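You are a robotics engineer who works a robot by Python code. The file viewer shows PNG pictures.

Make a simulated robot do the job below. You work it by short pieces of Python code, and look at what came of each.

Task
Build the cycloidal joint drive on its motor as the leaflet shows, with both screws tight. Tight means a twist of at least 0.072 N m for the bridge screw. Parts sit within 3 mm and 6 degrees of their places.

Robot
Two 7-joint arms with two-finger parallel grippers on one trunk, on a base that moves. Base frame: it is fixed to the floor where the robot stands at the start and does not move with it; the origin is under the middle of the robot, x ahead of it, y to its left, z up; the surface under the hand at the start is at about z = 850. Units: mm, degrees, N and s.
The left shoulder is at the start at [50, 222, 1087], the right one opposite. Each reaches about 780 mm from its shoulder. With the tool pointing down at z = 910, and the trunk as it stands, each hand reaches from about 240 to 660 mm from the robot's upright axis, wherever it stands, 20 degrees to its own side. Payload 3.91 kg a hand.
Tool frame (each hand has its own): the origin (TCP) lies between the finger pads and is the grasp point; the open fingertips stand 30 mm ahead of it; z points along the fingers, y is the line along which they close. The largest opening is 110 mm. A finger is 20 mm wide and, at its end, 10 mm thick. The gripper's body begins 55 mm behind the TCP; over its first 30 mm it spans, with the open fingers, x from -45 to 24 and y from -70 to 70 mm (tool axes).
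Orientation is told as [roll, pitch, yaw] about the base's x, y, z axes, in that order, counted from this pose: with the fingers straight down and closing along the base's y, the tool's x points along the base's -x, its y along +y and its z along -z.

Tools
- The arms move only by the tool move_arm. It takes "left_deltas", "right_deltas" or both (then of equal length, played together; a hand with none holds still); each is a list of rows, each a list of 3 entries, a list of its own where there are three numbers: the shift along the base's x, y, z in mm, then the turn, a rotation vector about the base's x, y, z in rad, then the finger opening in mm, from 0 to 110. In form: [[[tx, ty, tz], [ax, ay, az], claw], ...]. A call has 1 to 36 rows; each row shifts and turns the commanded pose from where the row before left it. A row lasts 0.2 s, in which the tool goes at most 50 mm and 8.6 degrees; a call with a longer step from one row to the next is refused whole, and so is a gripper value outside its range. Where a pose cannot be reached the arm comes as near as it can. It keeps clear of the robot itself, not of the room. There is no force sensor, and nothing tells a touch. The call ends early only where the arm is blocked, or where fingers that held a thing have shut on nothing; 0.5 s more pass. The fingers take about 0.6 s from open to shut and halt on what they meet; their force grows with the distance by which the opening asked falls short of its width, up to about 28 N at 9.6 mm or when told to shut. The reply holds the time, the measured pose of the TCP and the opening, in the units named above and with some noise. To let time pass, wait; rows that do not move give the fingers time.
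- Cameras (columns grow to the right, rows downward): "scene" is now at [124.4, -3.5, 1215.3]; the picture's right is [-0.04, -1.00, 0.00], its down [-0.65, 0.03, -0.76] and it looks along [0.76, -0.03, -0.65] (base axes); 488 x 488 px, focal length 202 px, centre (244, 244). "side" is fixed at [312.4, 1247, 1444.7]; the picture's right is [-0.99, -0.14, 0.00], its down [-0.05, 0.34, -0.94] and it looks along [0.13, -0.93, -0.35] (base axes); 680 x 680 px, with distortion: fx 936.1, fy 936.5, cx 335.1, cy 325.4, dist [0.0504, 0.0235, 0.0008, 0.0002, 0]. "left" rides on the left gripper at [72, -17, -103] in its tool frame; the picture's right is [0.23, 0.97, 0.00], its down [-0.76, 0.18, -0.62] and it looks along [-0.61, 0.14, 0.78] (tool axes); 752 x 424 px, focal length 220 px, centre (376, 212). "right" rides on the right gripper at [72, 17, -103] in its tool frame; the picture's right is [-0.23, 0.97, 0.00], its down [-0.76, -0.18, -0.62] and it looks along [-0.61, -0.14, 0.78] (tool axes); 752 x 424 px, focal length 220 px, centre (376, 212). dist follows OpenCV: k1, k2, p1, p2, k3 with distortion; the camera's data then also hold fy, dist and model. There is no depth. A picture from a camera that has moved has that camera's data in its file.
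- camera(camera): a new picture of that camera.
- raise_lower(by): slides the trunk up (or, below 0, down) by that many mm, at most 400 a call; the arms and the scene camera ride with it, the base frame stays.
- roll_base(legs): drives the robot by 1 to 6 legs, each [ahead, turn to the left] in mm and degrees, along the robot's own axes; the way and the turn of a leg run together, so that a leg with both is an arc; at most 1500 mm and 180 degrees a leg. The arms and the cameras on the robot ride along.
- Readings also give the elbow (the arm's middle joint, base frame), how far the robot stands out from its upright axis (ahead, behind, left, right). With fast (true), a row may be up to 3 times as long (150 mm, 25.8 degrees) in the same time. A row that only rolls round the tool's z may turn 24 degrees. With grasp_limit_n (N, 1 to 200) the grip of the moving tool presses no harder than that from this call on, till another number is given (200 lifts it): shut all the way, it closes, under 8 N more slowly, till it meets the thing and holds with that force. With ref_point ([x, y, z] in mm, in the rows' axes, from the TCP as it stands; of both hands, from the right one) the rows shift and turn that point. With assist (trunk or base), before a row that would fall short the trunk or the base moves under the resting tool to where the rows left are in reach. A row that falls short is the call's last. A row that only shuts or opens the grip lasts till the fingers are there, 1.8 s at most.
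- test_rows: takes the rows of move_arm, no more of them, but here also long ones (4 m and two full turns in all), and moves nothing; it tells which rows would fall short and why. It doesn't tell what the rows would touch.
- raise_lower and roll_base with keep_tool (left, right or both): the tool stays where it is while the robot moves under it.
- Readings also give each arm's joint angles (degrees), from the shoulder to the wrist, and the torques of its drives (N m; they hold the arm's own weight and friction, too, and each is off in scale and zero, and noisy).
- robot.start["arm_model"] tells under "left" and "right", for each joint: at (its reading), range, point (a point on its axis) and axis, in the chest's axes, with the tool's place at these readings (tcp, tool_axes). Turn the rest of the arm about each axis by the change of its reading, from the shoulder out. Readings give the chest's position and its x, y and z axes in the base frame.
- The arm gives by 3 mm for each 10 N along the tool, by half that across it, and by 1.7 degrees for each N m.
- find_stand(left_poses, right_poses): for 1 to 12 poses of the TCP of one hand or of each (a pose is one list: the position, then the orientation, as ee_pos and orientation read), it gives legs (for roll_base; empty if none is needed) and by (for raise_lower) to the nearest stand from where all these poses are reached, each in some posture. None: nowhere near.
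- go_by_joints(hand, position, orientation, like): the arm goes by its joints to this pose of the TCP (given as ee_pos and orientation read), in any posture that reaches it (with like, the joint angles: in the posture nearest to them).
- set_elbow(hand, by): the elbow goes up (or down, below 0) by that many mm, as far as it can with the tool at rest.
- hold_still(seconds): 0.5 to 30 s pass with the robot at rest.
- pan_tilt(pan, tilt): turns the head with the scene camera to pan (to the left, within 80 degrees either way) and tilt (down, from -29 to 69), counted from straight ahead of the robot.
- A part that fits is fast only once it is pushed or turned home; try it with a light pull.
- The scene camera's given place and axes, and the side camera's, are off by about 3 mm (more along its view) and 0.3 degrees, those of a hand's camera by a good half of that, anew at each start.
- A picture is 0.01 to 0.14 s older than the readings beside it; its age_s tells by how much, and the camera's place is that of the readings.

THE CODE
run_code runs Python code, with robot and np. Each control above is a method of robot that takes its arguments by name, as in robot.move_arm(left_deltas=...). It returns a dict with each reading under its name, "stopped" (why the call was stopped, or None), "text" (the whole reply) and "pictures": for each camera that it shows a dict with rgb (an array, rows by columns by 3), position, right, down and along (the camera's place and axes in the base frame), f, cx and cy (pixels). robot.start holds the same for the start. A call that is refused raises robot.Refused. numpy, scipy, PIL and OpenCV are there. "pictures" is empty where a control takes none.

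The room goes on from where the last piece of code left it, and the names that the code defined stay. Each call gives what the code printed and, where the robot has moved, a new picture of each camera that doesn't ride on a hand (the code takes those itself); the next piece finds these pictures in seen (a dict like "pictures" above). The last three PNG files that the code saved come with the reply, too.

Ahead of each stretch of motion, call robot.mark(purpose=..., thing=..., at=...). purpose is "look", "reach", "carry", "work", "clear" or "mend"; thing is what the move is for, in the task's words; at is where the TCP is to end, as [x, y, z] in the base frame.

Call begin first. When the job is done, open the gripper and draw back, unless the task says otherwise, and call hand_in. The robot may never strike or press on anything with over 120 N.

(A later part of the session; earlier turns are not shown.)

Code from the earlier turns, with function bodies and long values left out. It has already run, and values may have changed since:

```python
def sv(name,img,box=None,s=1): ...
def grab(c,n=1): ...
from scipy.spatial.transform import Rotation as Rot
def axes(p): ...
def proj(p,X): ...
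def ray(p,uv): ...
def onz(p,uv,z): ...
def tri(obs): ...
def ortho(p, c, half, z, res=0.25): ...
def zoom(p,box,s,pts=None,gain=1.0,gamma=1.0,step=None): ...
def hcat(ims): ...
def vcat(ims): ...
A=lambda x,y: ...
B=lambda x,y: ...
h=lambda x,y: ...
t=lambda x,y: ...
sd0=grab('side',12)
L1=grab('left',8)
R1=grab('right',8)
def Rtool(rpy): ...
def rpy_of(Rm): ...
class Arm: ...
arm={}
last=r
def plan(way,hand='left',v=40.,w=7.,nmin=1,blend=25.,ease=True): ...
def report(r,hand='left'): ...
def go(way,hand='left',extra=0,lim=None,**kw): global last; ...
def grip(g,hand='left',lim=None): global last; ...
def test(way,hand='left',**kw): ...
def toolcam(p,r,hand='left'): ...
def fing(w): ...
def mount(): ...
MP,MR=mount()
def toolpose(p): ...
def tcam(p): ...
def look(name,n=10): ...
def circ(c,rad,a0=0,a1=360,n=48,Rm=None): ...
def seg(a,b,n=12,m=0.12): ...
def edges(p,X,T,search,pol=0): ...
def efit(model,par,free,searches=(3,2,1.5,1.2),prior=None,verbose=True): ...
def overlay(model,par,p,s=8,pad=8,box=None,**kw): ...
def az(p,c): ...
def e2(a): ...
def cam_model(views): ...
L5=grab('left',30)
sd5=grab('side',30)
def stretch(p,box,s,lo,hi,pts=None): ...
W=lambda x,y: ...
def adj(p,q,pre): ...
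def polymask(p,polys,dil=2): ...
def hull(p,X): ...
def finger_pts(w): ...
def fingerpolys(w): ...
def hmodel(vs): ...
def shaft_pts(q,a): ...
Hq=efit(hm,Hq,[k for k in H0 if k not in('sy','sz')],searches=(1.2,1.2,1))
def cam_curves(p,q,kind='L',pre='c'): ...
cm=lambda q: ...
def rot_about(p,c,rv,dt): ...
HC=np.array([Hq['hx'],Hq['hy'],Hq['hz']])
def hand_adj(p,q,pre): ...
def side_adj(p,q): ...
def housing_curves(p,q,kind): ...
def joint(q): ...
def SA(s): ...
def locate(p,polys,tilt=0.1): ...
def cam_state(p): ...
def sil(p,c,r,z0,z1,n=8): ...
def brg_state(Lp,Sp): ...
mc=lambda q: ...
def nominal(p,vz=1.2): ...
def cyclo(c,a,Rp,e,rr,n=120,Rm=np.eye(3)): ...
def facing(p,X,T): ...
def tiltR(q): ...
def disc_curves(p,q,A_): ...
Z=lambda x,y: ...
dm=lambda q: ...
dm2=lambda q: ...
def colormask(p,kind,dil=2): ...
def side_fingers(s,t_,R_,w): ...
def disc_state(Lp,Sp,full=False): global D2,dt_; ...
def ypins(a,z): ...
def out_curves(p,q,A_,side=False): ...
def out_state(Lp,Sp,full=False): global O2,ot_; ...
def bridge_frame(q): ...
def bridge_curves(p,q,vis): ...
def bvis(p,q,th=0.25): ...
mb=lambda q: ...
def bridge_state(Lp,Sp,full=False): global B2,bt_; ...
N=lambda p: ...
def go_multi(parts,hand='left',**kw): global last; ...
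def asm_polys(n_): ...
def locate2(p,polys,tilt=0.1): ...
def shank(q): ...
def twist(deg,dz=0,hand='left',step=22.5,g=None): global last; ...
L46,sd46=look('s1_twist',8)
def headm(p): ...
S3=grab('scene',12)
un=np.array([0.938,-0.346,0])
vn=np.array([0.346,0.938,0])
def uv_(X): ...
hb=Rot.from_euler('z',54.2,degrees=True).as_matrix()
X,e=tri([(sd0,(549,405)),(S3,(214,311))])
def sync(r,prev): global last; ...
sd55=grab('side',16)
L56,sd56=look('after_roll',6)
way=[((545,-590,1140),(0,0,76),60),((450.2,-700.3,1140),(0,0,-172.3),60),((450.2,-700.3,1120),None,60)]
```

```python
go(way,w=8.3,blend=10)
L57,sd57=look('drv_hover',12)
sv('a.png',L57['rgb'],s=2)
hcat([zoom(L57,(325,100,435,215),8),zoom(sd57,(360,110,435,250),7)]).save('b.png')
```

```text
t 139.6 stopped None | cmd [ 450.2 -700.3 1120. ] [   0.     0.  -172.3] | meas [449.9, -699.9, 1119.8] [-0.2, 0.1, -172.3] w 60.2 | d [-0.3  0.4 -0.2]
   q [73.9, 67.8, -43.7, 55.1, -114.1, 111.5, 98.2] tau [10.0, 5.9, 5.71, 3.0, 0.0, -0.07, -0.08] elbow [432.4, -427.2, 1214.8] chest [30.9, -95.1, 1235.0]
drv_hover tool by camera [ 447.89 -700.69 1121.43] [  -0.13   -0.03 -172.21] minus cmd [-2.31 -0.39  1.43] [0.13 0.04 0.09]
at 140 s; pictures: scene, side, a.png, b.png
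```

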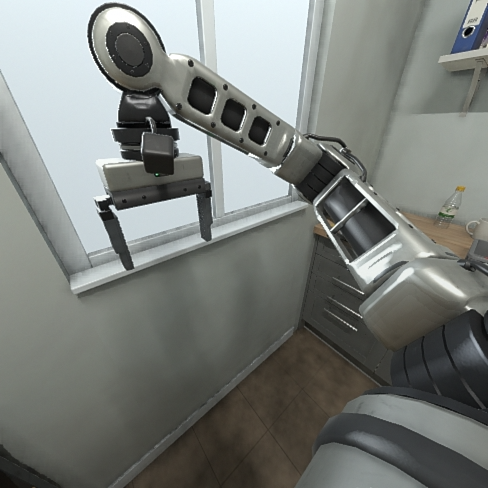

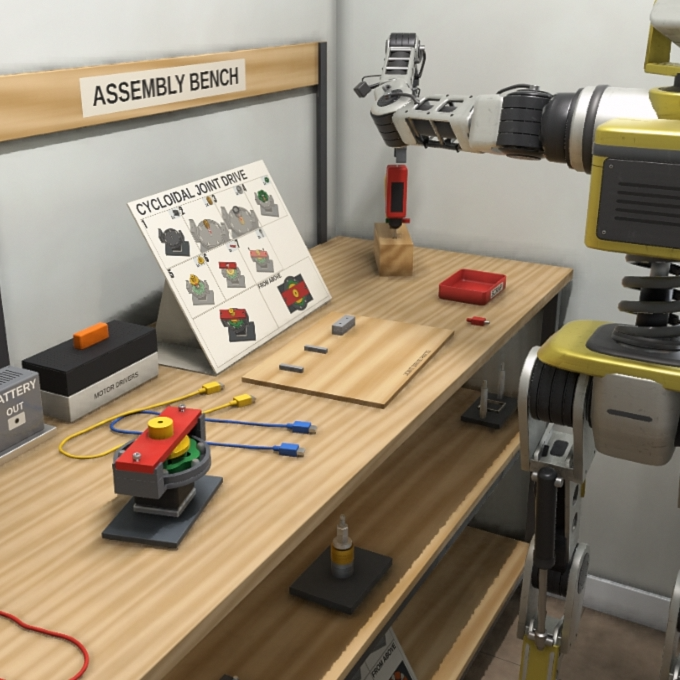

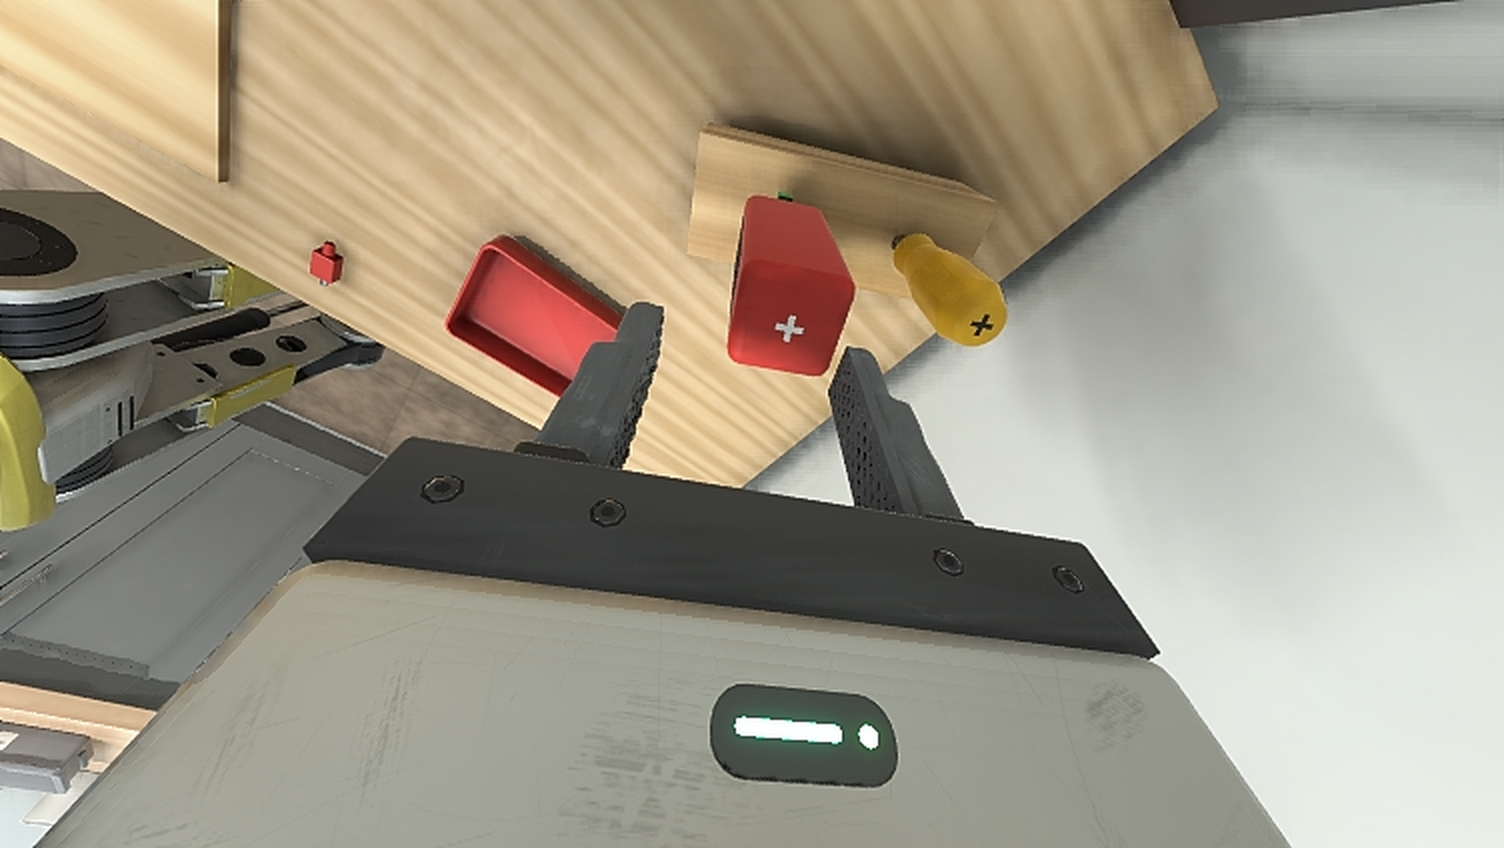

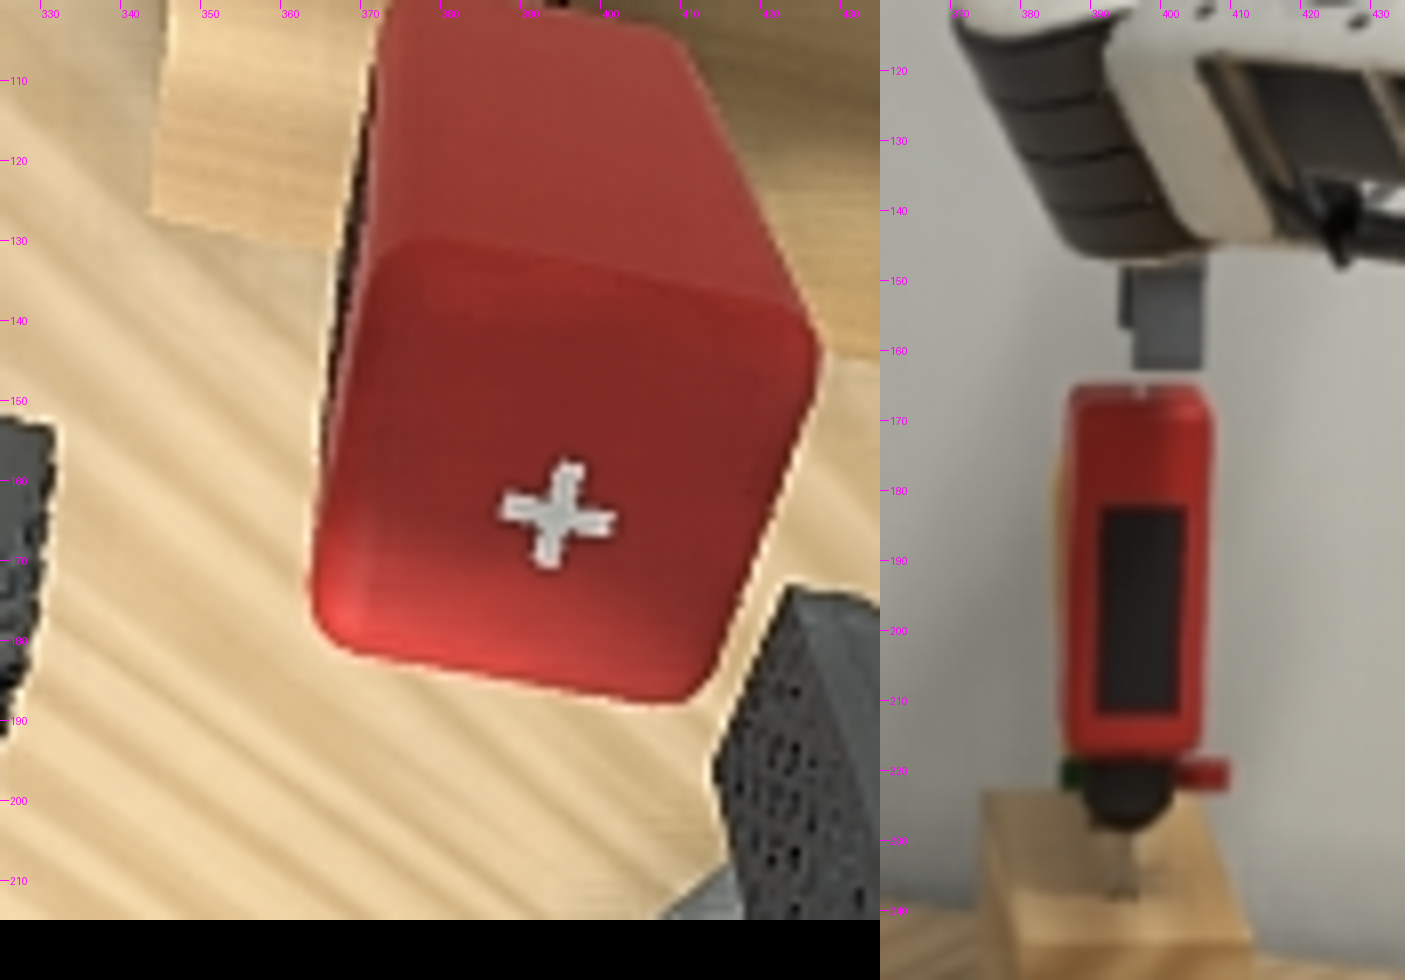

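```python
n57,t57,R57=nominal(L57)
top,e=tri([(n57,(394.6,164.3)),(sd46,(397.1,165.8))]);print('top',top,e)
c1,e=tri([(n57,(350.3,66)),(sd46,(379.7,245))]);print(c1,e)
c2,e=tri([(n57,(343.8,126.7)),(sd46,(413.2,245))]);print(c2,e)
c3,e=tri([(n57,(499,100.3)),(sd46,(374.3,223))]);print(c3,e)
zb=(c1[2]+c2[2]+c3[2])/3
C=[onz(n57,p_,zb) for p_ in[(350.3,66),(343.8,126.7),(499,100.3)]];print(C,np.degrees(np.arctan2(*(C[0]-C[2])[[1,0]])),np.linalg.norm(C[0]-C[2]),np.linalg.norm(C[0]-C[1]))
print('hole',onz(sd46,(394.3,238.0),zb),'hole2',onz(n57,(449.5,121.5),zb))
def rbox_sil(p,q,k):
    """silhouette lines of a box with rounded edges; k: list of (axis, s1, s2)"""
    Rm=tiltR(q)@Rot.from_euler('z',q['a'],degrees=True).as_matrix();c=np.array([q['x'],q['y'],q['z']])-Rm[:,2]*q['h']/2
    hs=np.array([q['wx'],q['wy'],q['h']/2])-q['rr'];cam=Rm.T@(p['position']-c);o=[]
    for ax,s1,s2 in k:
        oth=[i for i in range(3) if i!=ax];b=np.zeros(3);b[oth]=hs[oth]*[s1,s2];d=np.eye(3)[ax]
        n=np.cross(d,cam-b);n/=np.linalg.norm(n)
        if n[oth]@np.array([s1,s2])<0:n=-n
        b=b+n*q['rr'];o.append((p,*seg(c+Rm@(b-d*hs[ax]),c+Rm@(b+d*hs[ax]),30 if ax==2 else 14,.05)))
    return o
def rbox_edges(p,q):
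    Rm=tiltR(q)@Rot.from_euler('z',q['a'],degrees=True).as_matrix();c=np.array([q['x'],q['y'],q['z']])-Rm[:,2]*q['h']/2
    hs=np.array([q['wx'],q['wy'],q['h']/2]);cam=Rm.T@(p['position']-c);k=[]
    for ax in range(3):
        oth=[i for i in range(3) if i!=ax]
        for s1 in(-1,1):
            for s2 in(-1,1):
                if (cam[oth[0]]*s1>hs[oth[0]])!=(cam[oth[1]]*s2>hs[oth[1]]):k.append((ax,s1,s2))
    return k
G0=dict(x=top[0],y=top[1],z=top[2],a=7.7,rx=0,ry=-0.8,wx=21,wy=21,h=106,rr=5)
n57f=polymask(n57,fingerpolys(60),1);s_=polymask(sd56,[])
k1,k2=rbox_edges(n57f,G0),rbox_edges(s_,G0)
mg=lambda q:rbox_sil(n57f,q,k1)+rbox_sil(s_,q,k2)
G=efit(mg,G0,['x','y','z','a','rx','ry','wx','wy','h'],searches=(3,2,1.5,1.2))
hcat([overlay(mg,G,L57,8),overlay(mg,G,sd56,11)]).save('a.png')
```

```text
top [ 451.78 -713.91 1074.08] [array([-0.,  0.]), array([-0.,  0.])]
[ 480.59 -655.64  917.28] [array([-0. ,  0.3]), array([-0.1,  0. ])]
[ 410.62 -667.13  916.75] [array([-0. ,  0.1]), array([-0.,  0.])]
[ 511.5  -843.98  916.66] [array([-0.5,  1.1]), array([-0.5,  0. ])]
[array([ 480.85, -655.59,  916.89]), array([ 410.76, -667.13,  916.89]), array([ 512.75, -843.66,  916.89])] 99.62567137034863 190.7571370584032 71.0407140810193
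hole [ 454.38 -717.85  916.89] hole2 [ 467.92 -798.86  916.89]
n 230 rms 0.29 x=451.35(0.13) y=-714.13(0.10) z=1073.17(0.19) a=9.23(0.27) rx=0.36(0.09) ry=-1.10(0.12) wx=21.04(0.07) wy=21.26(0.07) h=105.90(0.30)
at 140 s; pictures: a.png
```

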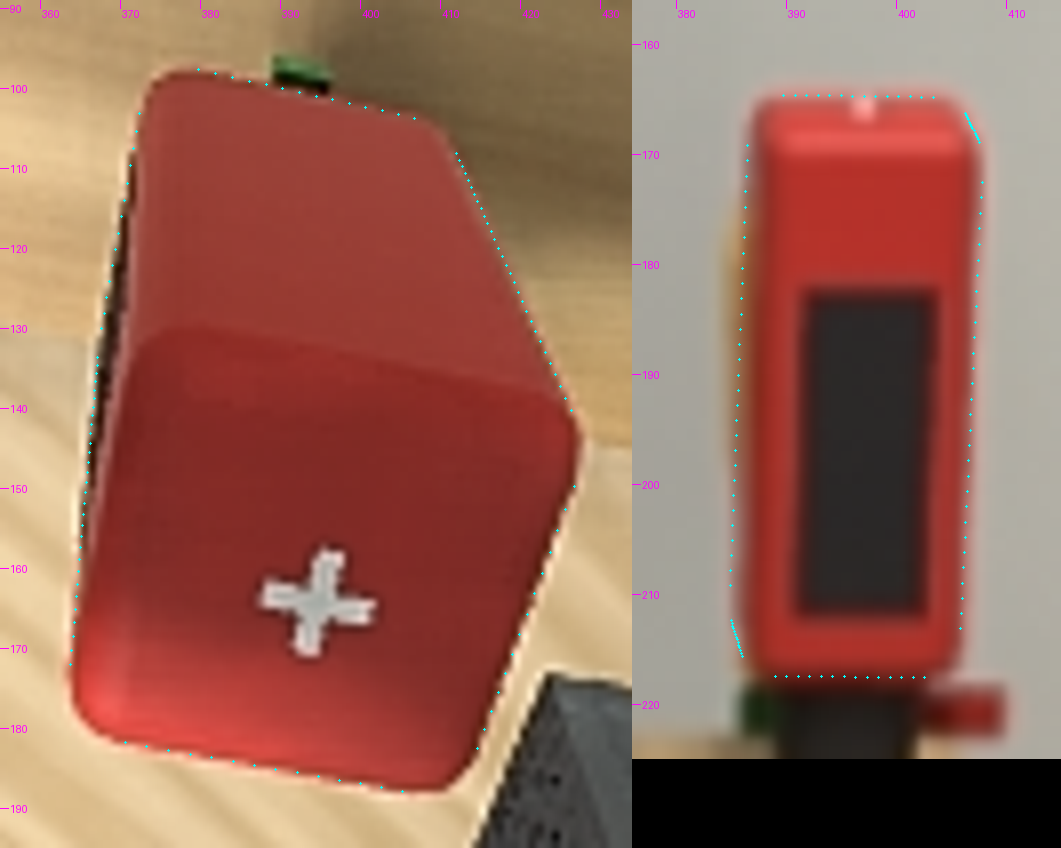

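```python
pg=np.array([455.7,-713.7,1026.9]);Rg=Rot.from_rotvec(np.radians([0.1,-0.9,0])).as_matrix()@Rtool((0,0,-170.5))
robot.mark(purpose='reach',thing='power screwdriver',at=pg.tolist())
way=[(pg-Rg[:,2]*86,Rg,58),(pg,None,56)]
test(way,v=20,blend=4)
go(way,v=20,blend=4)
L58,sd58=look('drv_pre',8)
hcat([zoom(L58,(255,90,500,270),4),zoom(sd58,(360,130,435,250),7)]).save('a.png')
n_,tn,Rn=nominal(L58);pf=polymask(n_,fingerpolys(56),1);k1=rbox_edges(pf,G);print(k1)
mg=lambda q:rbox_sil(pf,q,k1)
q=efit(mg,G,['x','y','rx'],searches=(4,3,2,1.5))
print(Rn.T@(np.array([q['x'],q['y'],q['z']])-44*tiltR(q)[:,2]-tn))
overlay(mg,q,L58,4,box=(255,90,500,270)).save('b.png')
```

```text
8 every row is in reach
t 141.7 stopped None | cmd [ 455.7 -713.7 1026.9] [   0.05    0.9  -170.5 ] | meas [453.5, -713.5, 1028.6] [-0.1, 0.6, -170.4] w 57.1 | d [-2.2  0.2  1.7]
   q [62.2, 66.3, -44.6, 50.9, -111.5, 98.1, 98.5] tau [10.16, 8.46, 5.75, 2.31, -0.07, -0.1, -0.01] elbow [429.2, -430.0, 1187.2] chest [30.8, -95.1, 1235.0]
drv_pre tool by camera [ 455.43 -713.56 1028.52] [   0.01    0.65 -170.37] minus cmd [-0.27  0.14  1.62] [-0.    0.26  0.13]
[(0, -1, 1), (0, 1, 1), (1, -1, 1), (1, 1, -1), (2, 1, -1), (2, 1, 1)]
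n 63 rms 0.28 x=452.96(0.08) y=-713.09(0.07) rx=0.05(0.08)
[-1.52 -0.77  0.53]
at 142 s; pictures: scene, side, a.png, b.png
```

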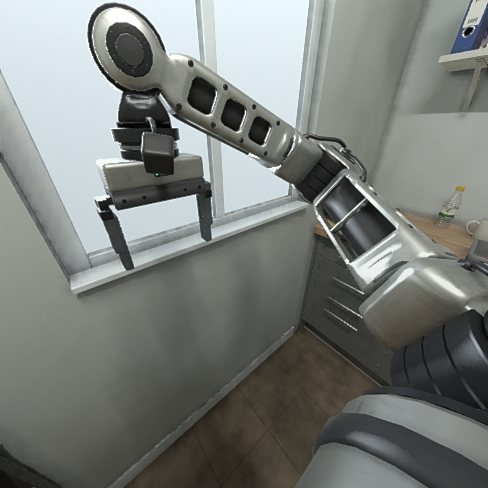

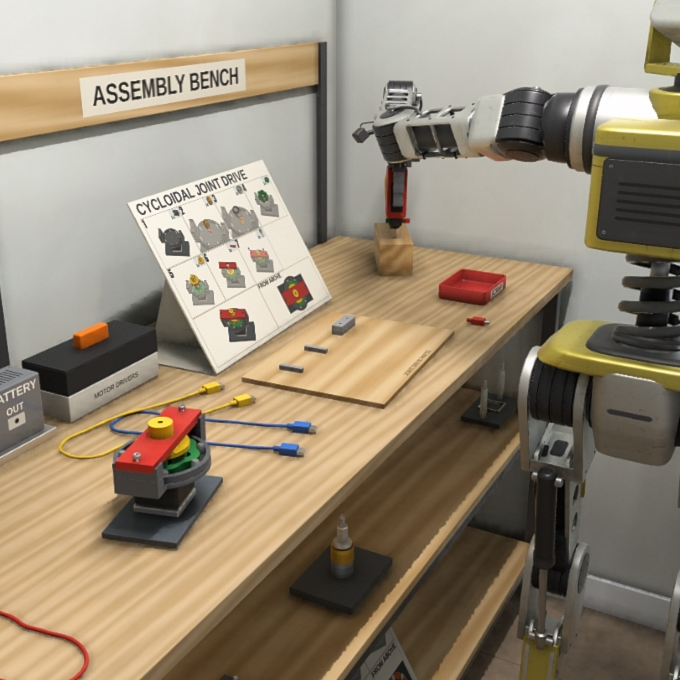

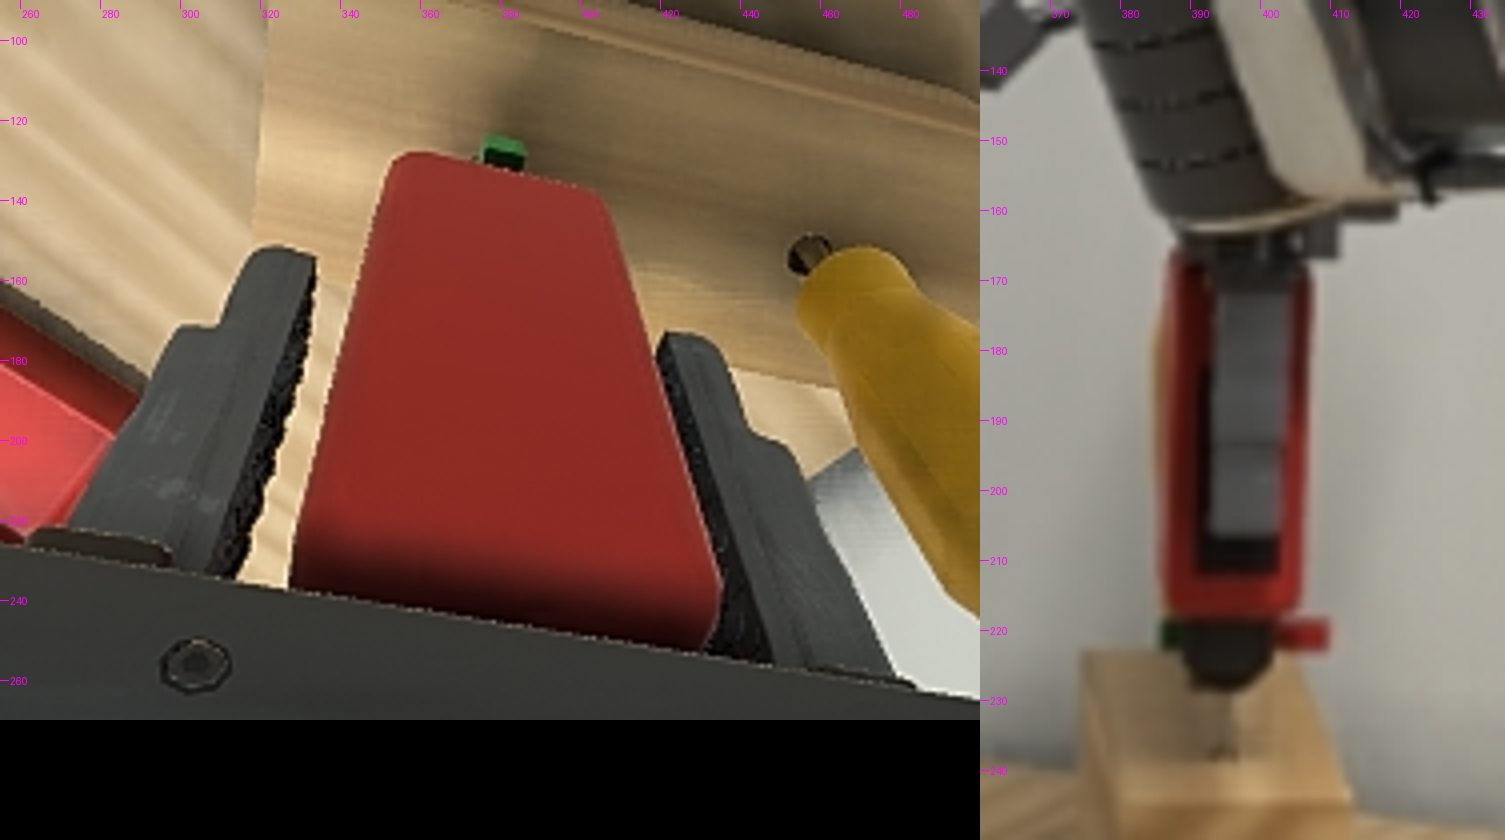

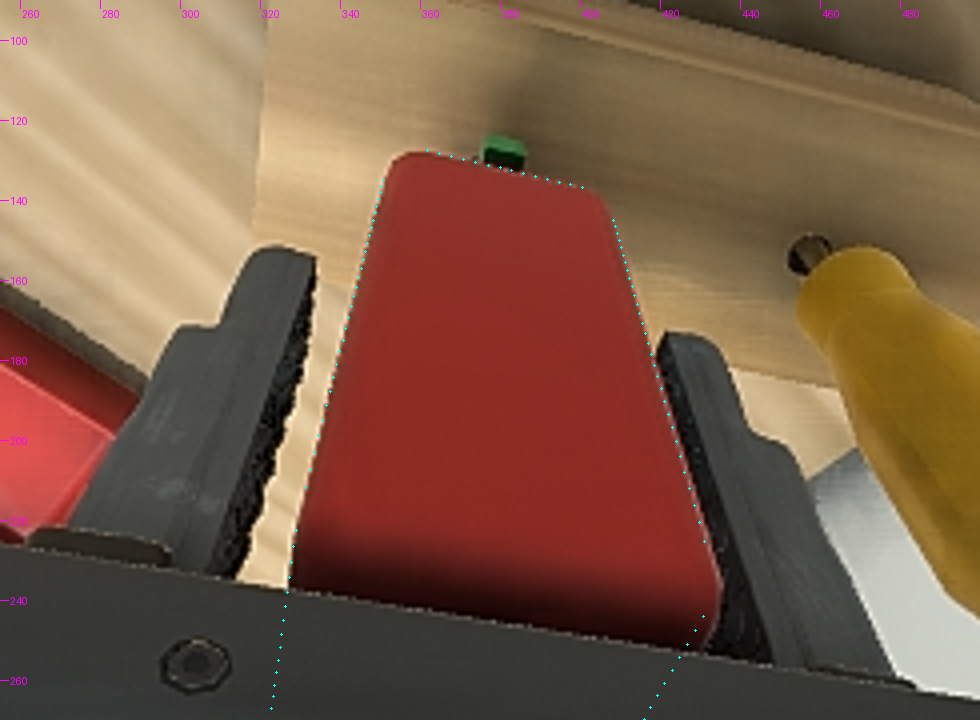

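```python
grip(0)
L59,sd59=look('drv_grip',10)
if last['left_gripper_width']>36:
    robot.mark(purpose='carry',thing='power screwdriver',at=[639,248,1135])
    go([(pg+[-0.6,0,90],None,0)],v=18)
    L60,sd60=look('drv_out',14)
    hcat([zoom(L59,(305,90,480,240),5),zoom(L60,(305,70,480,240),5)]).save('a.png')
    hcat([zoom(L60,(360,100,405,145),16),zoom(sd60,(370,160,425,250),9)]).save('b.png')
```

```text
t 142.6 stopped None | cmd [ 455.7 -713.7 1026.9] [   0.05    0.9  -170.5 ] | meas [453.7, -713.4, 1028.6] [-0.1, 0.6, -170.5] w 41.8 | d [-2.   0.3  1.7]
   q [62.2, 66.3, -44.6, 50.9, -111.5, 98.1, 98.5] tau [10.4, 8.53, 5.77, 2.08, -0.1, -0.04, -0.07] elbow [429.2, -430.0, 1187.2] chest [30.9, -95.1, 1235.0]
drv_grip tool by camera [ 455.74 -713.47 1028.51] [   0.03    0.66 -170.39] minus cmd [0.04 0.23 1.61] [-0.02  0.24  0.11]
t 144.6 stopped None | cmd [ 455.1 -713.7 1116.9] [   0.05    0.9  -170.5 ] | meas [453.9, -714.1, 1117.2] [-0.1, 0.6, -170.5] w 41.8 | d [-1.2 -0.4  0.3]
   q [77.3, 64.7, -45.4, 48.6, -117.9, 110.3, 96.4] tau [11.59, 5.1, 5.95, 3.48, -0.04, -0.08, 0.0] elbow [419.5, -441.4, 1218.9] chest [31.1, -95.4, 1235.0]
drv_out tool by camera [ 454.32 -714.08 1117.25] [  -0.08    0.68 -170.45] minus cmd [-0.78 -0.38  0.35] [0.1  0.24 0.05]
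at 145 s; pictures: scene, side, a.png, b.png
```

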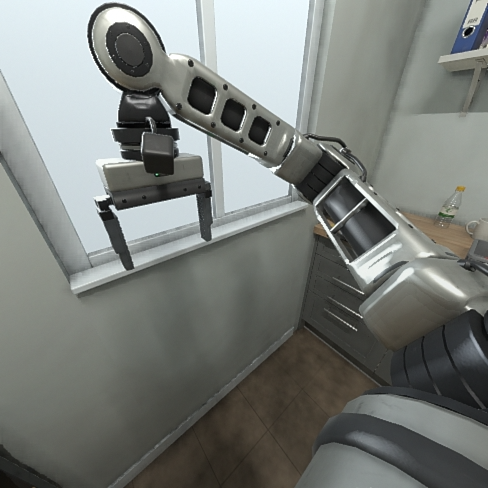

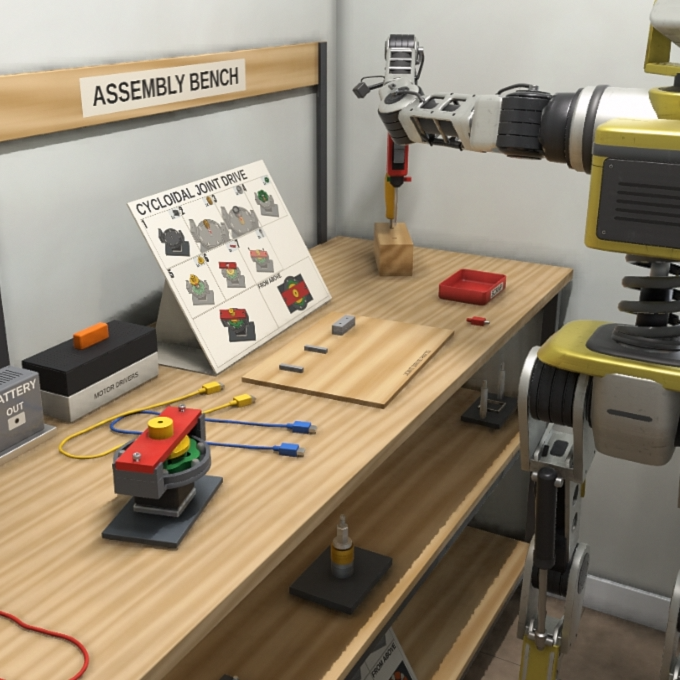

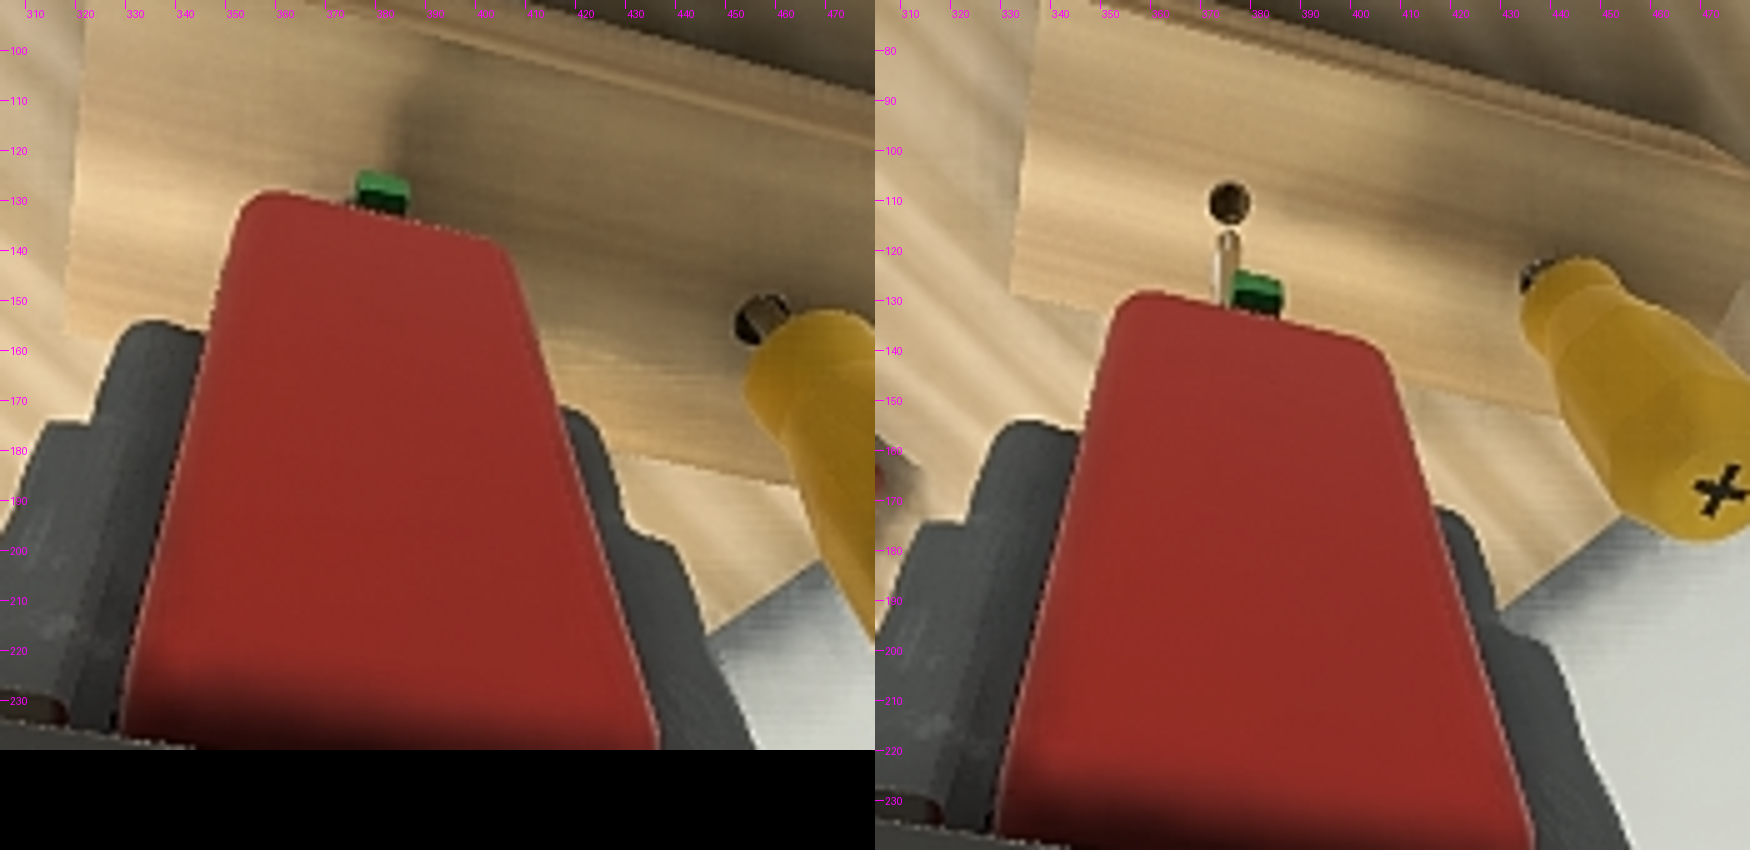

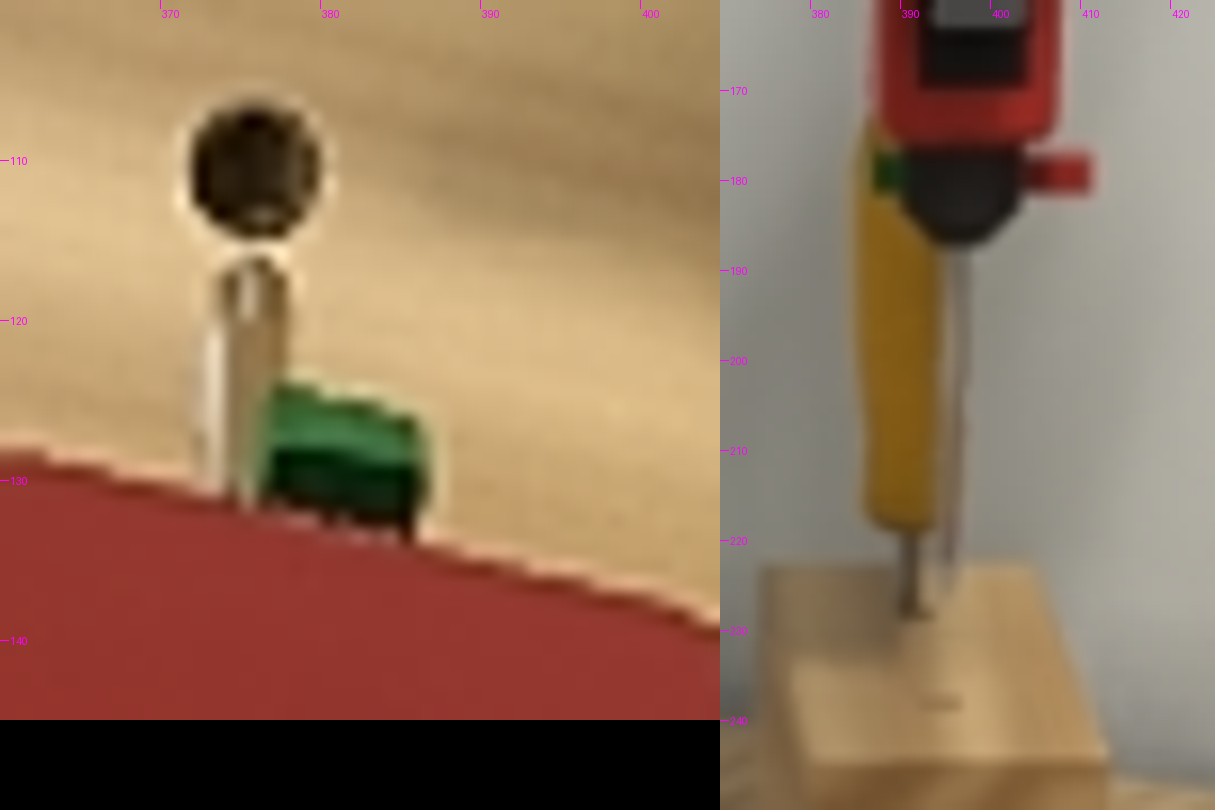

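```python
n60,t60,R60=nominal(L60)
HOLEB,e=tri([(n60,(375.9,110.6)),(sd60,(394.7,238.1))]);print('block hole',HOLEB,e,'in tool',R60.T@(HOLEB-t60))
X,e=tri([(n60,(376.0,116.6)),(sd60,(395.0,227.3))]);print('tip',X,e,R60.T@(X-t60))
way=[((424,-562,1160),(0,0,168),0)]
test(way)
go(way)
if not last['stopped']:
    sync(robot.roll_base(legs=[[-130,58]]),last)
```

```text
block hole [ 454.41 -713.95  917.44] [array([-0.2,  1. ]), array([-0.6,  0.1])] in tool [ -2.34  -0.11 201.  ]
tip [ 453.87 -714.38  941.36] [array([-0.1,  0.6]), array([-0.3,  0.1])] [ -2.66   0.23 177.07]
7 every row is in reach
t 146.4 stopped None | cmd [ 424. -562. 1160.] [  0.   0. 168.] | meas [421.3, -562.9, 1160.0] [-0.2, -0.1, 167.9] w 41.8 | d [-2.7 -0.9  0. ]
   q [60.1, 99.2, -42.5, 98.1, -82.5, 107.1, 100.1] tau [5.44, 8.48, 8.5, -0.52, -0.13, 0.02, 0.0] elbow [506.3, -300.2, 1263.7] chest [31.1, -95.3, 1235.0]
t 149.5 stopped None | cmd [ 615.06  114.06 1160.16] [   0.     0.  -133.7] | meas [615.0, 114.1, 1161.1] [-0.1, -0.1, -133.7] w 41.8 | d [-0.06  0.04  0.94]
   q [60.0, 99.1, -42.4, 97.9, -82.6, 107.2, 100.1] tau [4.8, 8.74, 8.67, -0.51, -0.13, -0.06, 0.01] elbow [434.3, 321.4, 1262.0] chest [11.4, 24.9, 1233.3]
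   base [10.7, 24.3, -51.8] trunk [-476.0, 6.0] right [133.5, -358.4, 1246.6]
at 149 s; pictures: scene, side
```

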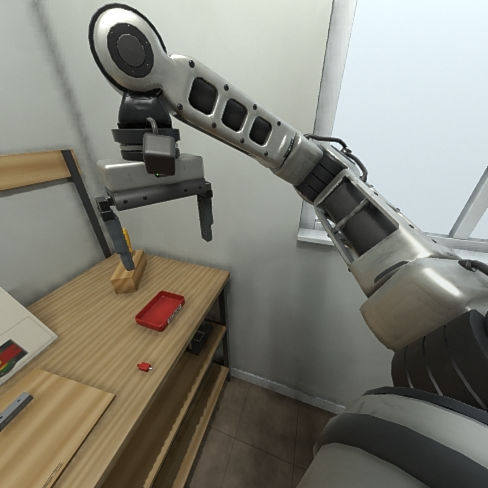

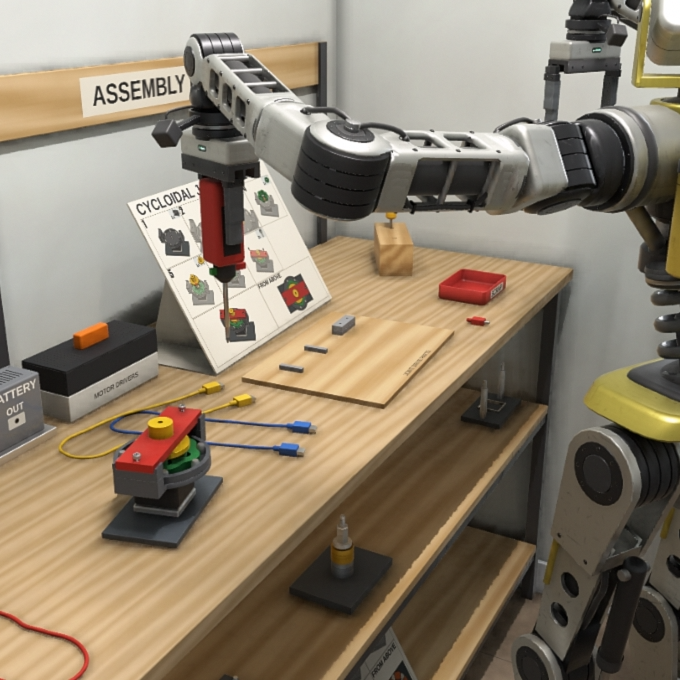

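```python
SC={s:HC*[1,1,0]-s*Hq['lh']*e2(Hq['ha']) for s in(1,-1)};print(SC)
robot.mark(purpose='carry',thing='power screwdriver',at=[640.4,248.7,1145])
go([((640.4,248.7,1160),(0,0,-160),0),((640.4,248.7,1145),None,0)],blend=12,v=30)
L61,sd61=look('drv_s2_hover',20)
sv('a.png',L61['rgb'],s=2)
hcat([zoom(L61,(355,95,400,140),18,gamma=.8),zoom(sd61,(160,370,205,420),18,gamma=.8)]).save('b.png')
```

```text
{1: array([651.32, 376.29,   0.  ]), -1: array([639.04, 248.16,   0.  ])}
t 151.6 stopped None | cmd [ 640.4  248.7 1145. ] [   0.    0. -160.] | meas [640.1, 249.7, 1146.6] [-0.1, -0.2, -159.8] w 41.8 | d [-0.3  1.   1.6]
   q [62.0, 114.4, -57.0, 86.8, -79.1, 97.8, 48.5] tau [0.33, 9.46, 8.76, -0.97, -0.1, 0.01, -0.03] elbow [380.9, 365.7, 1292.3] chest [11.2, 25.3, 1233.3]
drv_s2_hover tool by camera [ 639.81  249.25 1146.18] [  -0.1    -0.14 -159.69] minus cmd [-0.59  0.55  1.18] [0.05 0.17 0.31]
at 152 s; pictures: scene, side, a.png, b.png
```

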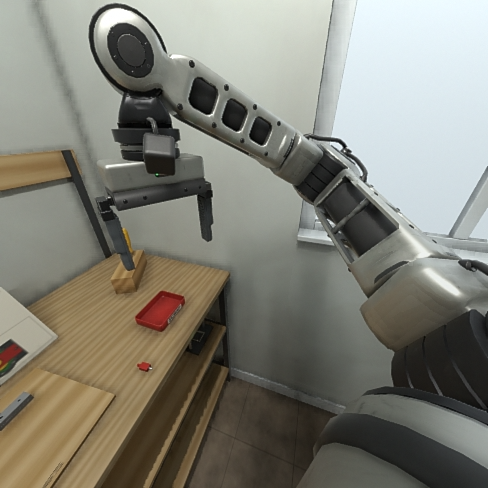

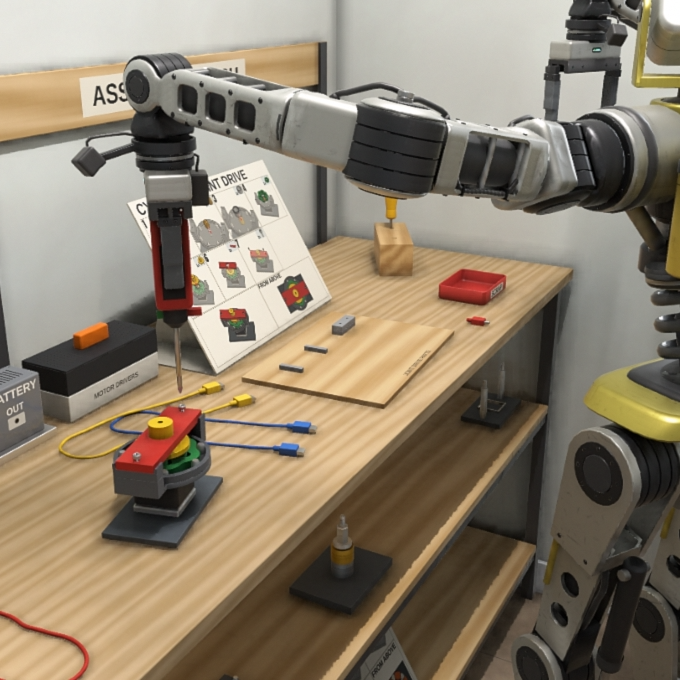

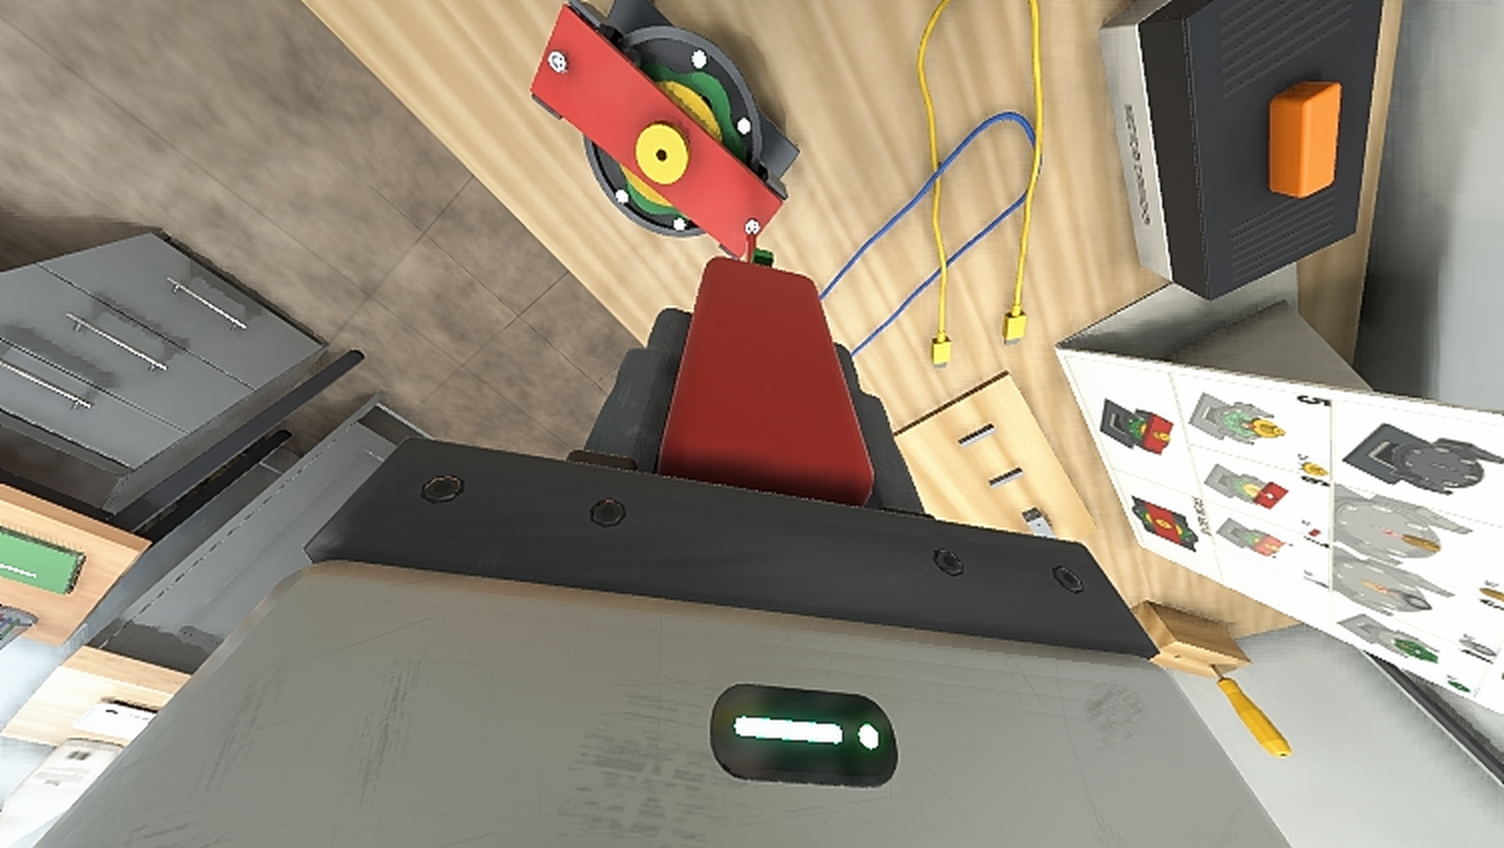

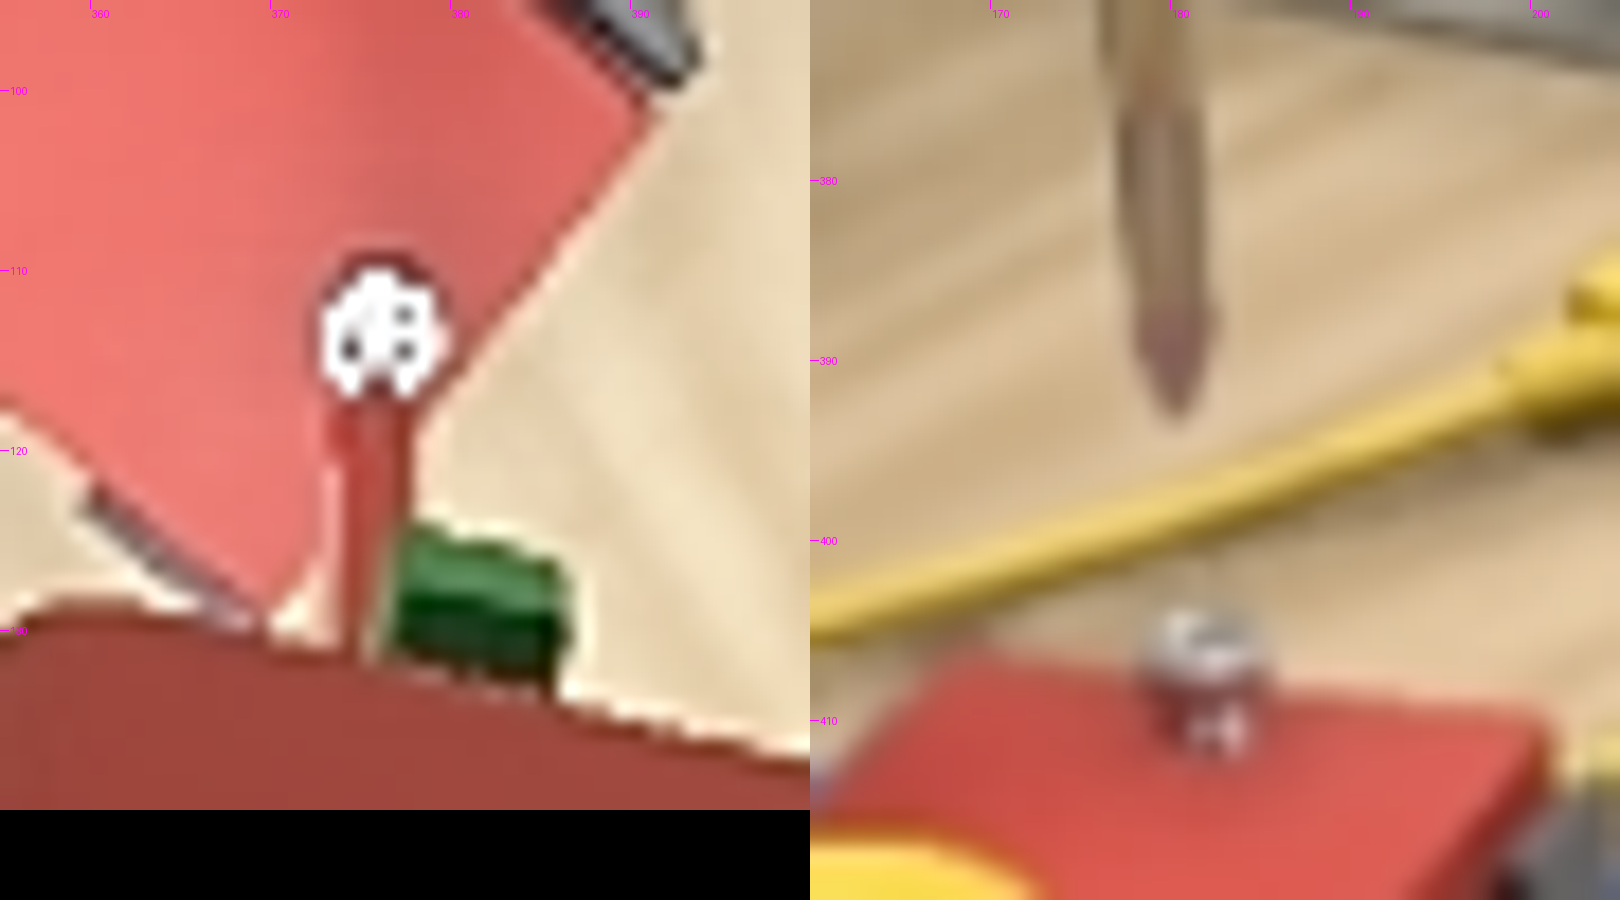

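```python
def bit_state(Lp,Sp,sc,ztip=None,top=False):
    n_,tn,Rn=nominal(Lp)
    drv=[[(350,126),(372,114),(380,114),(388,122),(408,136),(445,250),(290,235)]]+[proj(n_,circ(SC[k]+[0,0,955],7)[0]) for k in(1,-1)]
    o,t_,R_=locate2(Lp,fingerpolys(41.8)+drv,tilt=0.03)
    s=SA(Sp);X=t_+R_@BT
    def m(q):
        b=X+q['u']*e2(20);d=np.array([0,0,1.])+q['k']*e2(20)*np.pi/180;out=[]
        for sg in(-1,1):
            out.append((s,*seg(b+d*9+sg*q['r']*e2(20),b+d*75+sg*q['r']*e2(20),50,0)))
        return out
    q=efit(m,dict(u=0,k=0,r=3),['u','k','r'],searches=(2,1.5,1))
    # side view fixes the offset along 20 deg, the hand view the offset across its own line of sight
    tip=X+q['u']*e2(33)/np.cos(np.radians(13))
    print('tip - screw',tip-SC[sc],'bit lean %.2f'%q['k'])
    return tip,o,m,q
s=SA(sd61);n_,tn,Rn=nominal(L61)
Xt,e=tri([(n_,(375.7,116.6)),(s,(180.4,393.8))]);Xs,e2_=tri([(n_,(376.1,113.5)),(s,(181.8,405.6))]);print(Xt,e,Xs,e2_,Xt-Xs,Rn.T@(Xt-tn))
tc=tcam(L61);d=ray(tc,(375.7,116.6));BT=MP+d*((Rn.T@(Xt-tn))[2]-MP[2])/d[2];print(BT)
tip,o,m,q=bit_state(L61,sd61,-1)
def zat(s,uv,xy):
    d=ray(s,uv);k=((xy[:2]-s['position'][:2])@d[:2])/(d[:2]@d[:2]);return s['position'][2]+k*d[2]
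print('tip z',zat(s,(180.4,393.8),tip),'head top z',zat(s,(181.8,405.6),SC[-1]),zat(s,(136.7,454.5),SC[1]))
print('head in hand view',onz(o,(376.1,113.5),958)-SC[-1])
overlay(m,q,sd61,8,box=(150,300,215,420)).save('a.png')
```

```text
[638.98 249.44 974.02] [array([ 0.1, -0.6]), array([ 0.6, -0.2])] [638.5  248.59 957.95] [array([ 0.1, -0.5]), array([ 0.4, -0.2])] [ 0.48  0.85 16.07] [ -0.27  -0.41 173.37]
[ -0.66  -0.8  173.37]
n 232 rms 0.44 vx=4.42(0.70) vy=-0.13(0.30) vz=1.22(0.41) va=-0.02(0.07) vb=0.74(0.18) vc=-0.10(0.12)
tool in housing frame [ 644.22  249.12 1147.4 ] [  -0.34   -0.85 -159.79] minus cmd [3.82 0.42 2.4 ]
n 94 rms 0.35 u=-0.22(0.18) k=-0.90(0.21) r=3.21(0.08)
tip - screw [  1.33   1.45 974.07] bit lean -0.90
tip z 973.6736819958473 head top z 957.5090985012976 957.6607526871437
head in hand view [  0.79   0.25 958.  ]
at 152 s; pictures: a.png
```

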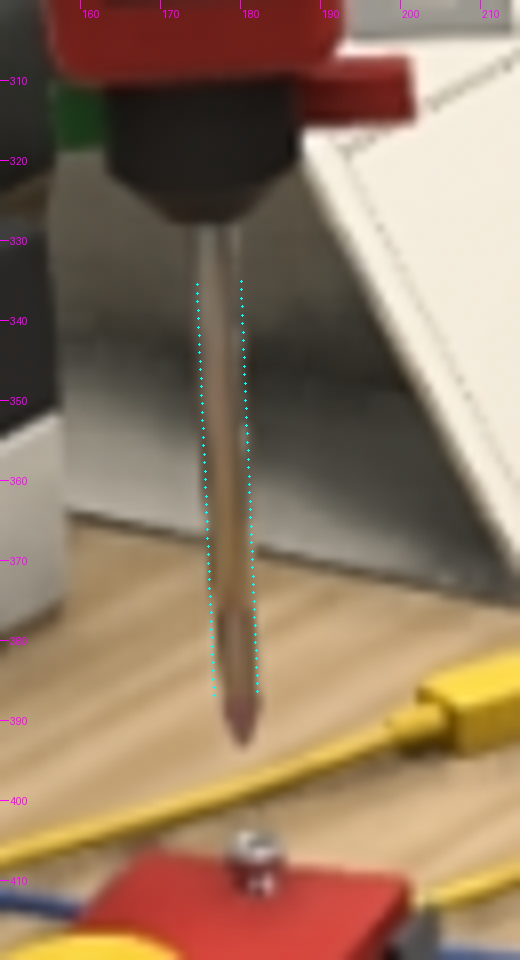

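```python
robot.mark(purpose='work',thing='bridge screw',at=[639.85,247.75,1118])
go([((639.85,247.75,1130.5),None,0)],v=6)
L62,sd62=look('drv_s2_low',16)
hcat([zoom(L62,(360,100,392,132),24,gamma=.8,step=5),zoom(sd62,(166,386,198,418),24,gamma=.8,step=5)]).save('a.png')
```

```text
t 152.7 stopped None | cmd [ 639.85  247.75 1130.5 ] [   0.    0. -160.] | meas [639.2, 249.5, 1131.0] [-0.1, -0.2, -159.8] w 41.8 | d [-0.65  1.75  0.5 ]
   q [62.2, 114.8, -60.1, 87.9, -78.7, 94.8, 48.5] tau [1.25, 9.09, 8.75, -1.18, -0.09, -0.08, -0.11] elbow [376.8, 370.3, 1295.8] chest [11.2, 25.4, 1233.3]
drv_s2_low tool by camera [ 640.77  250.6  1131.09] [  -0.08   -0.22 -159.73] minus cmd [0.92 2.85 0.59] [-0.    0.23  0.27]
at 153 s; pictures: scene, side, a.png
```

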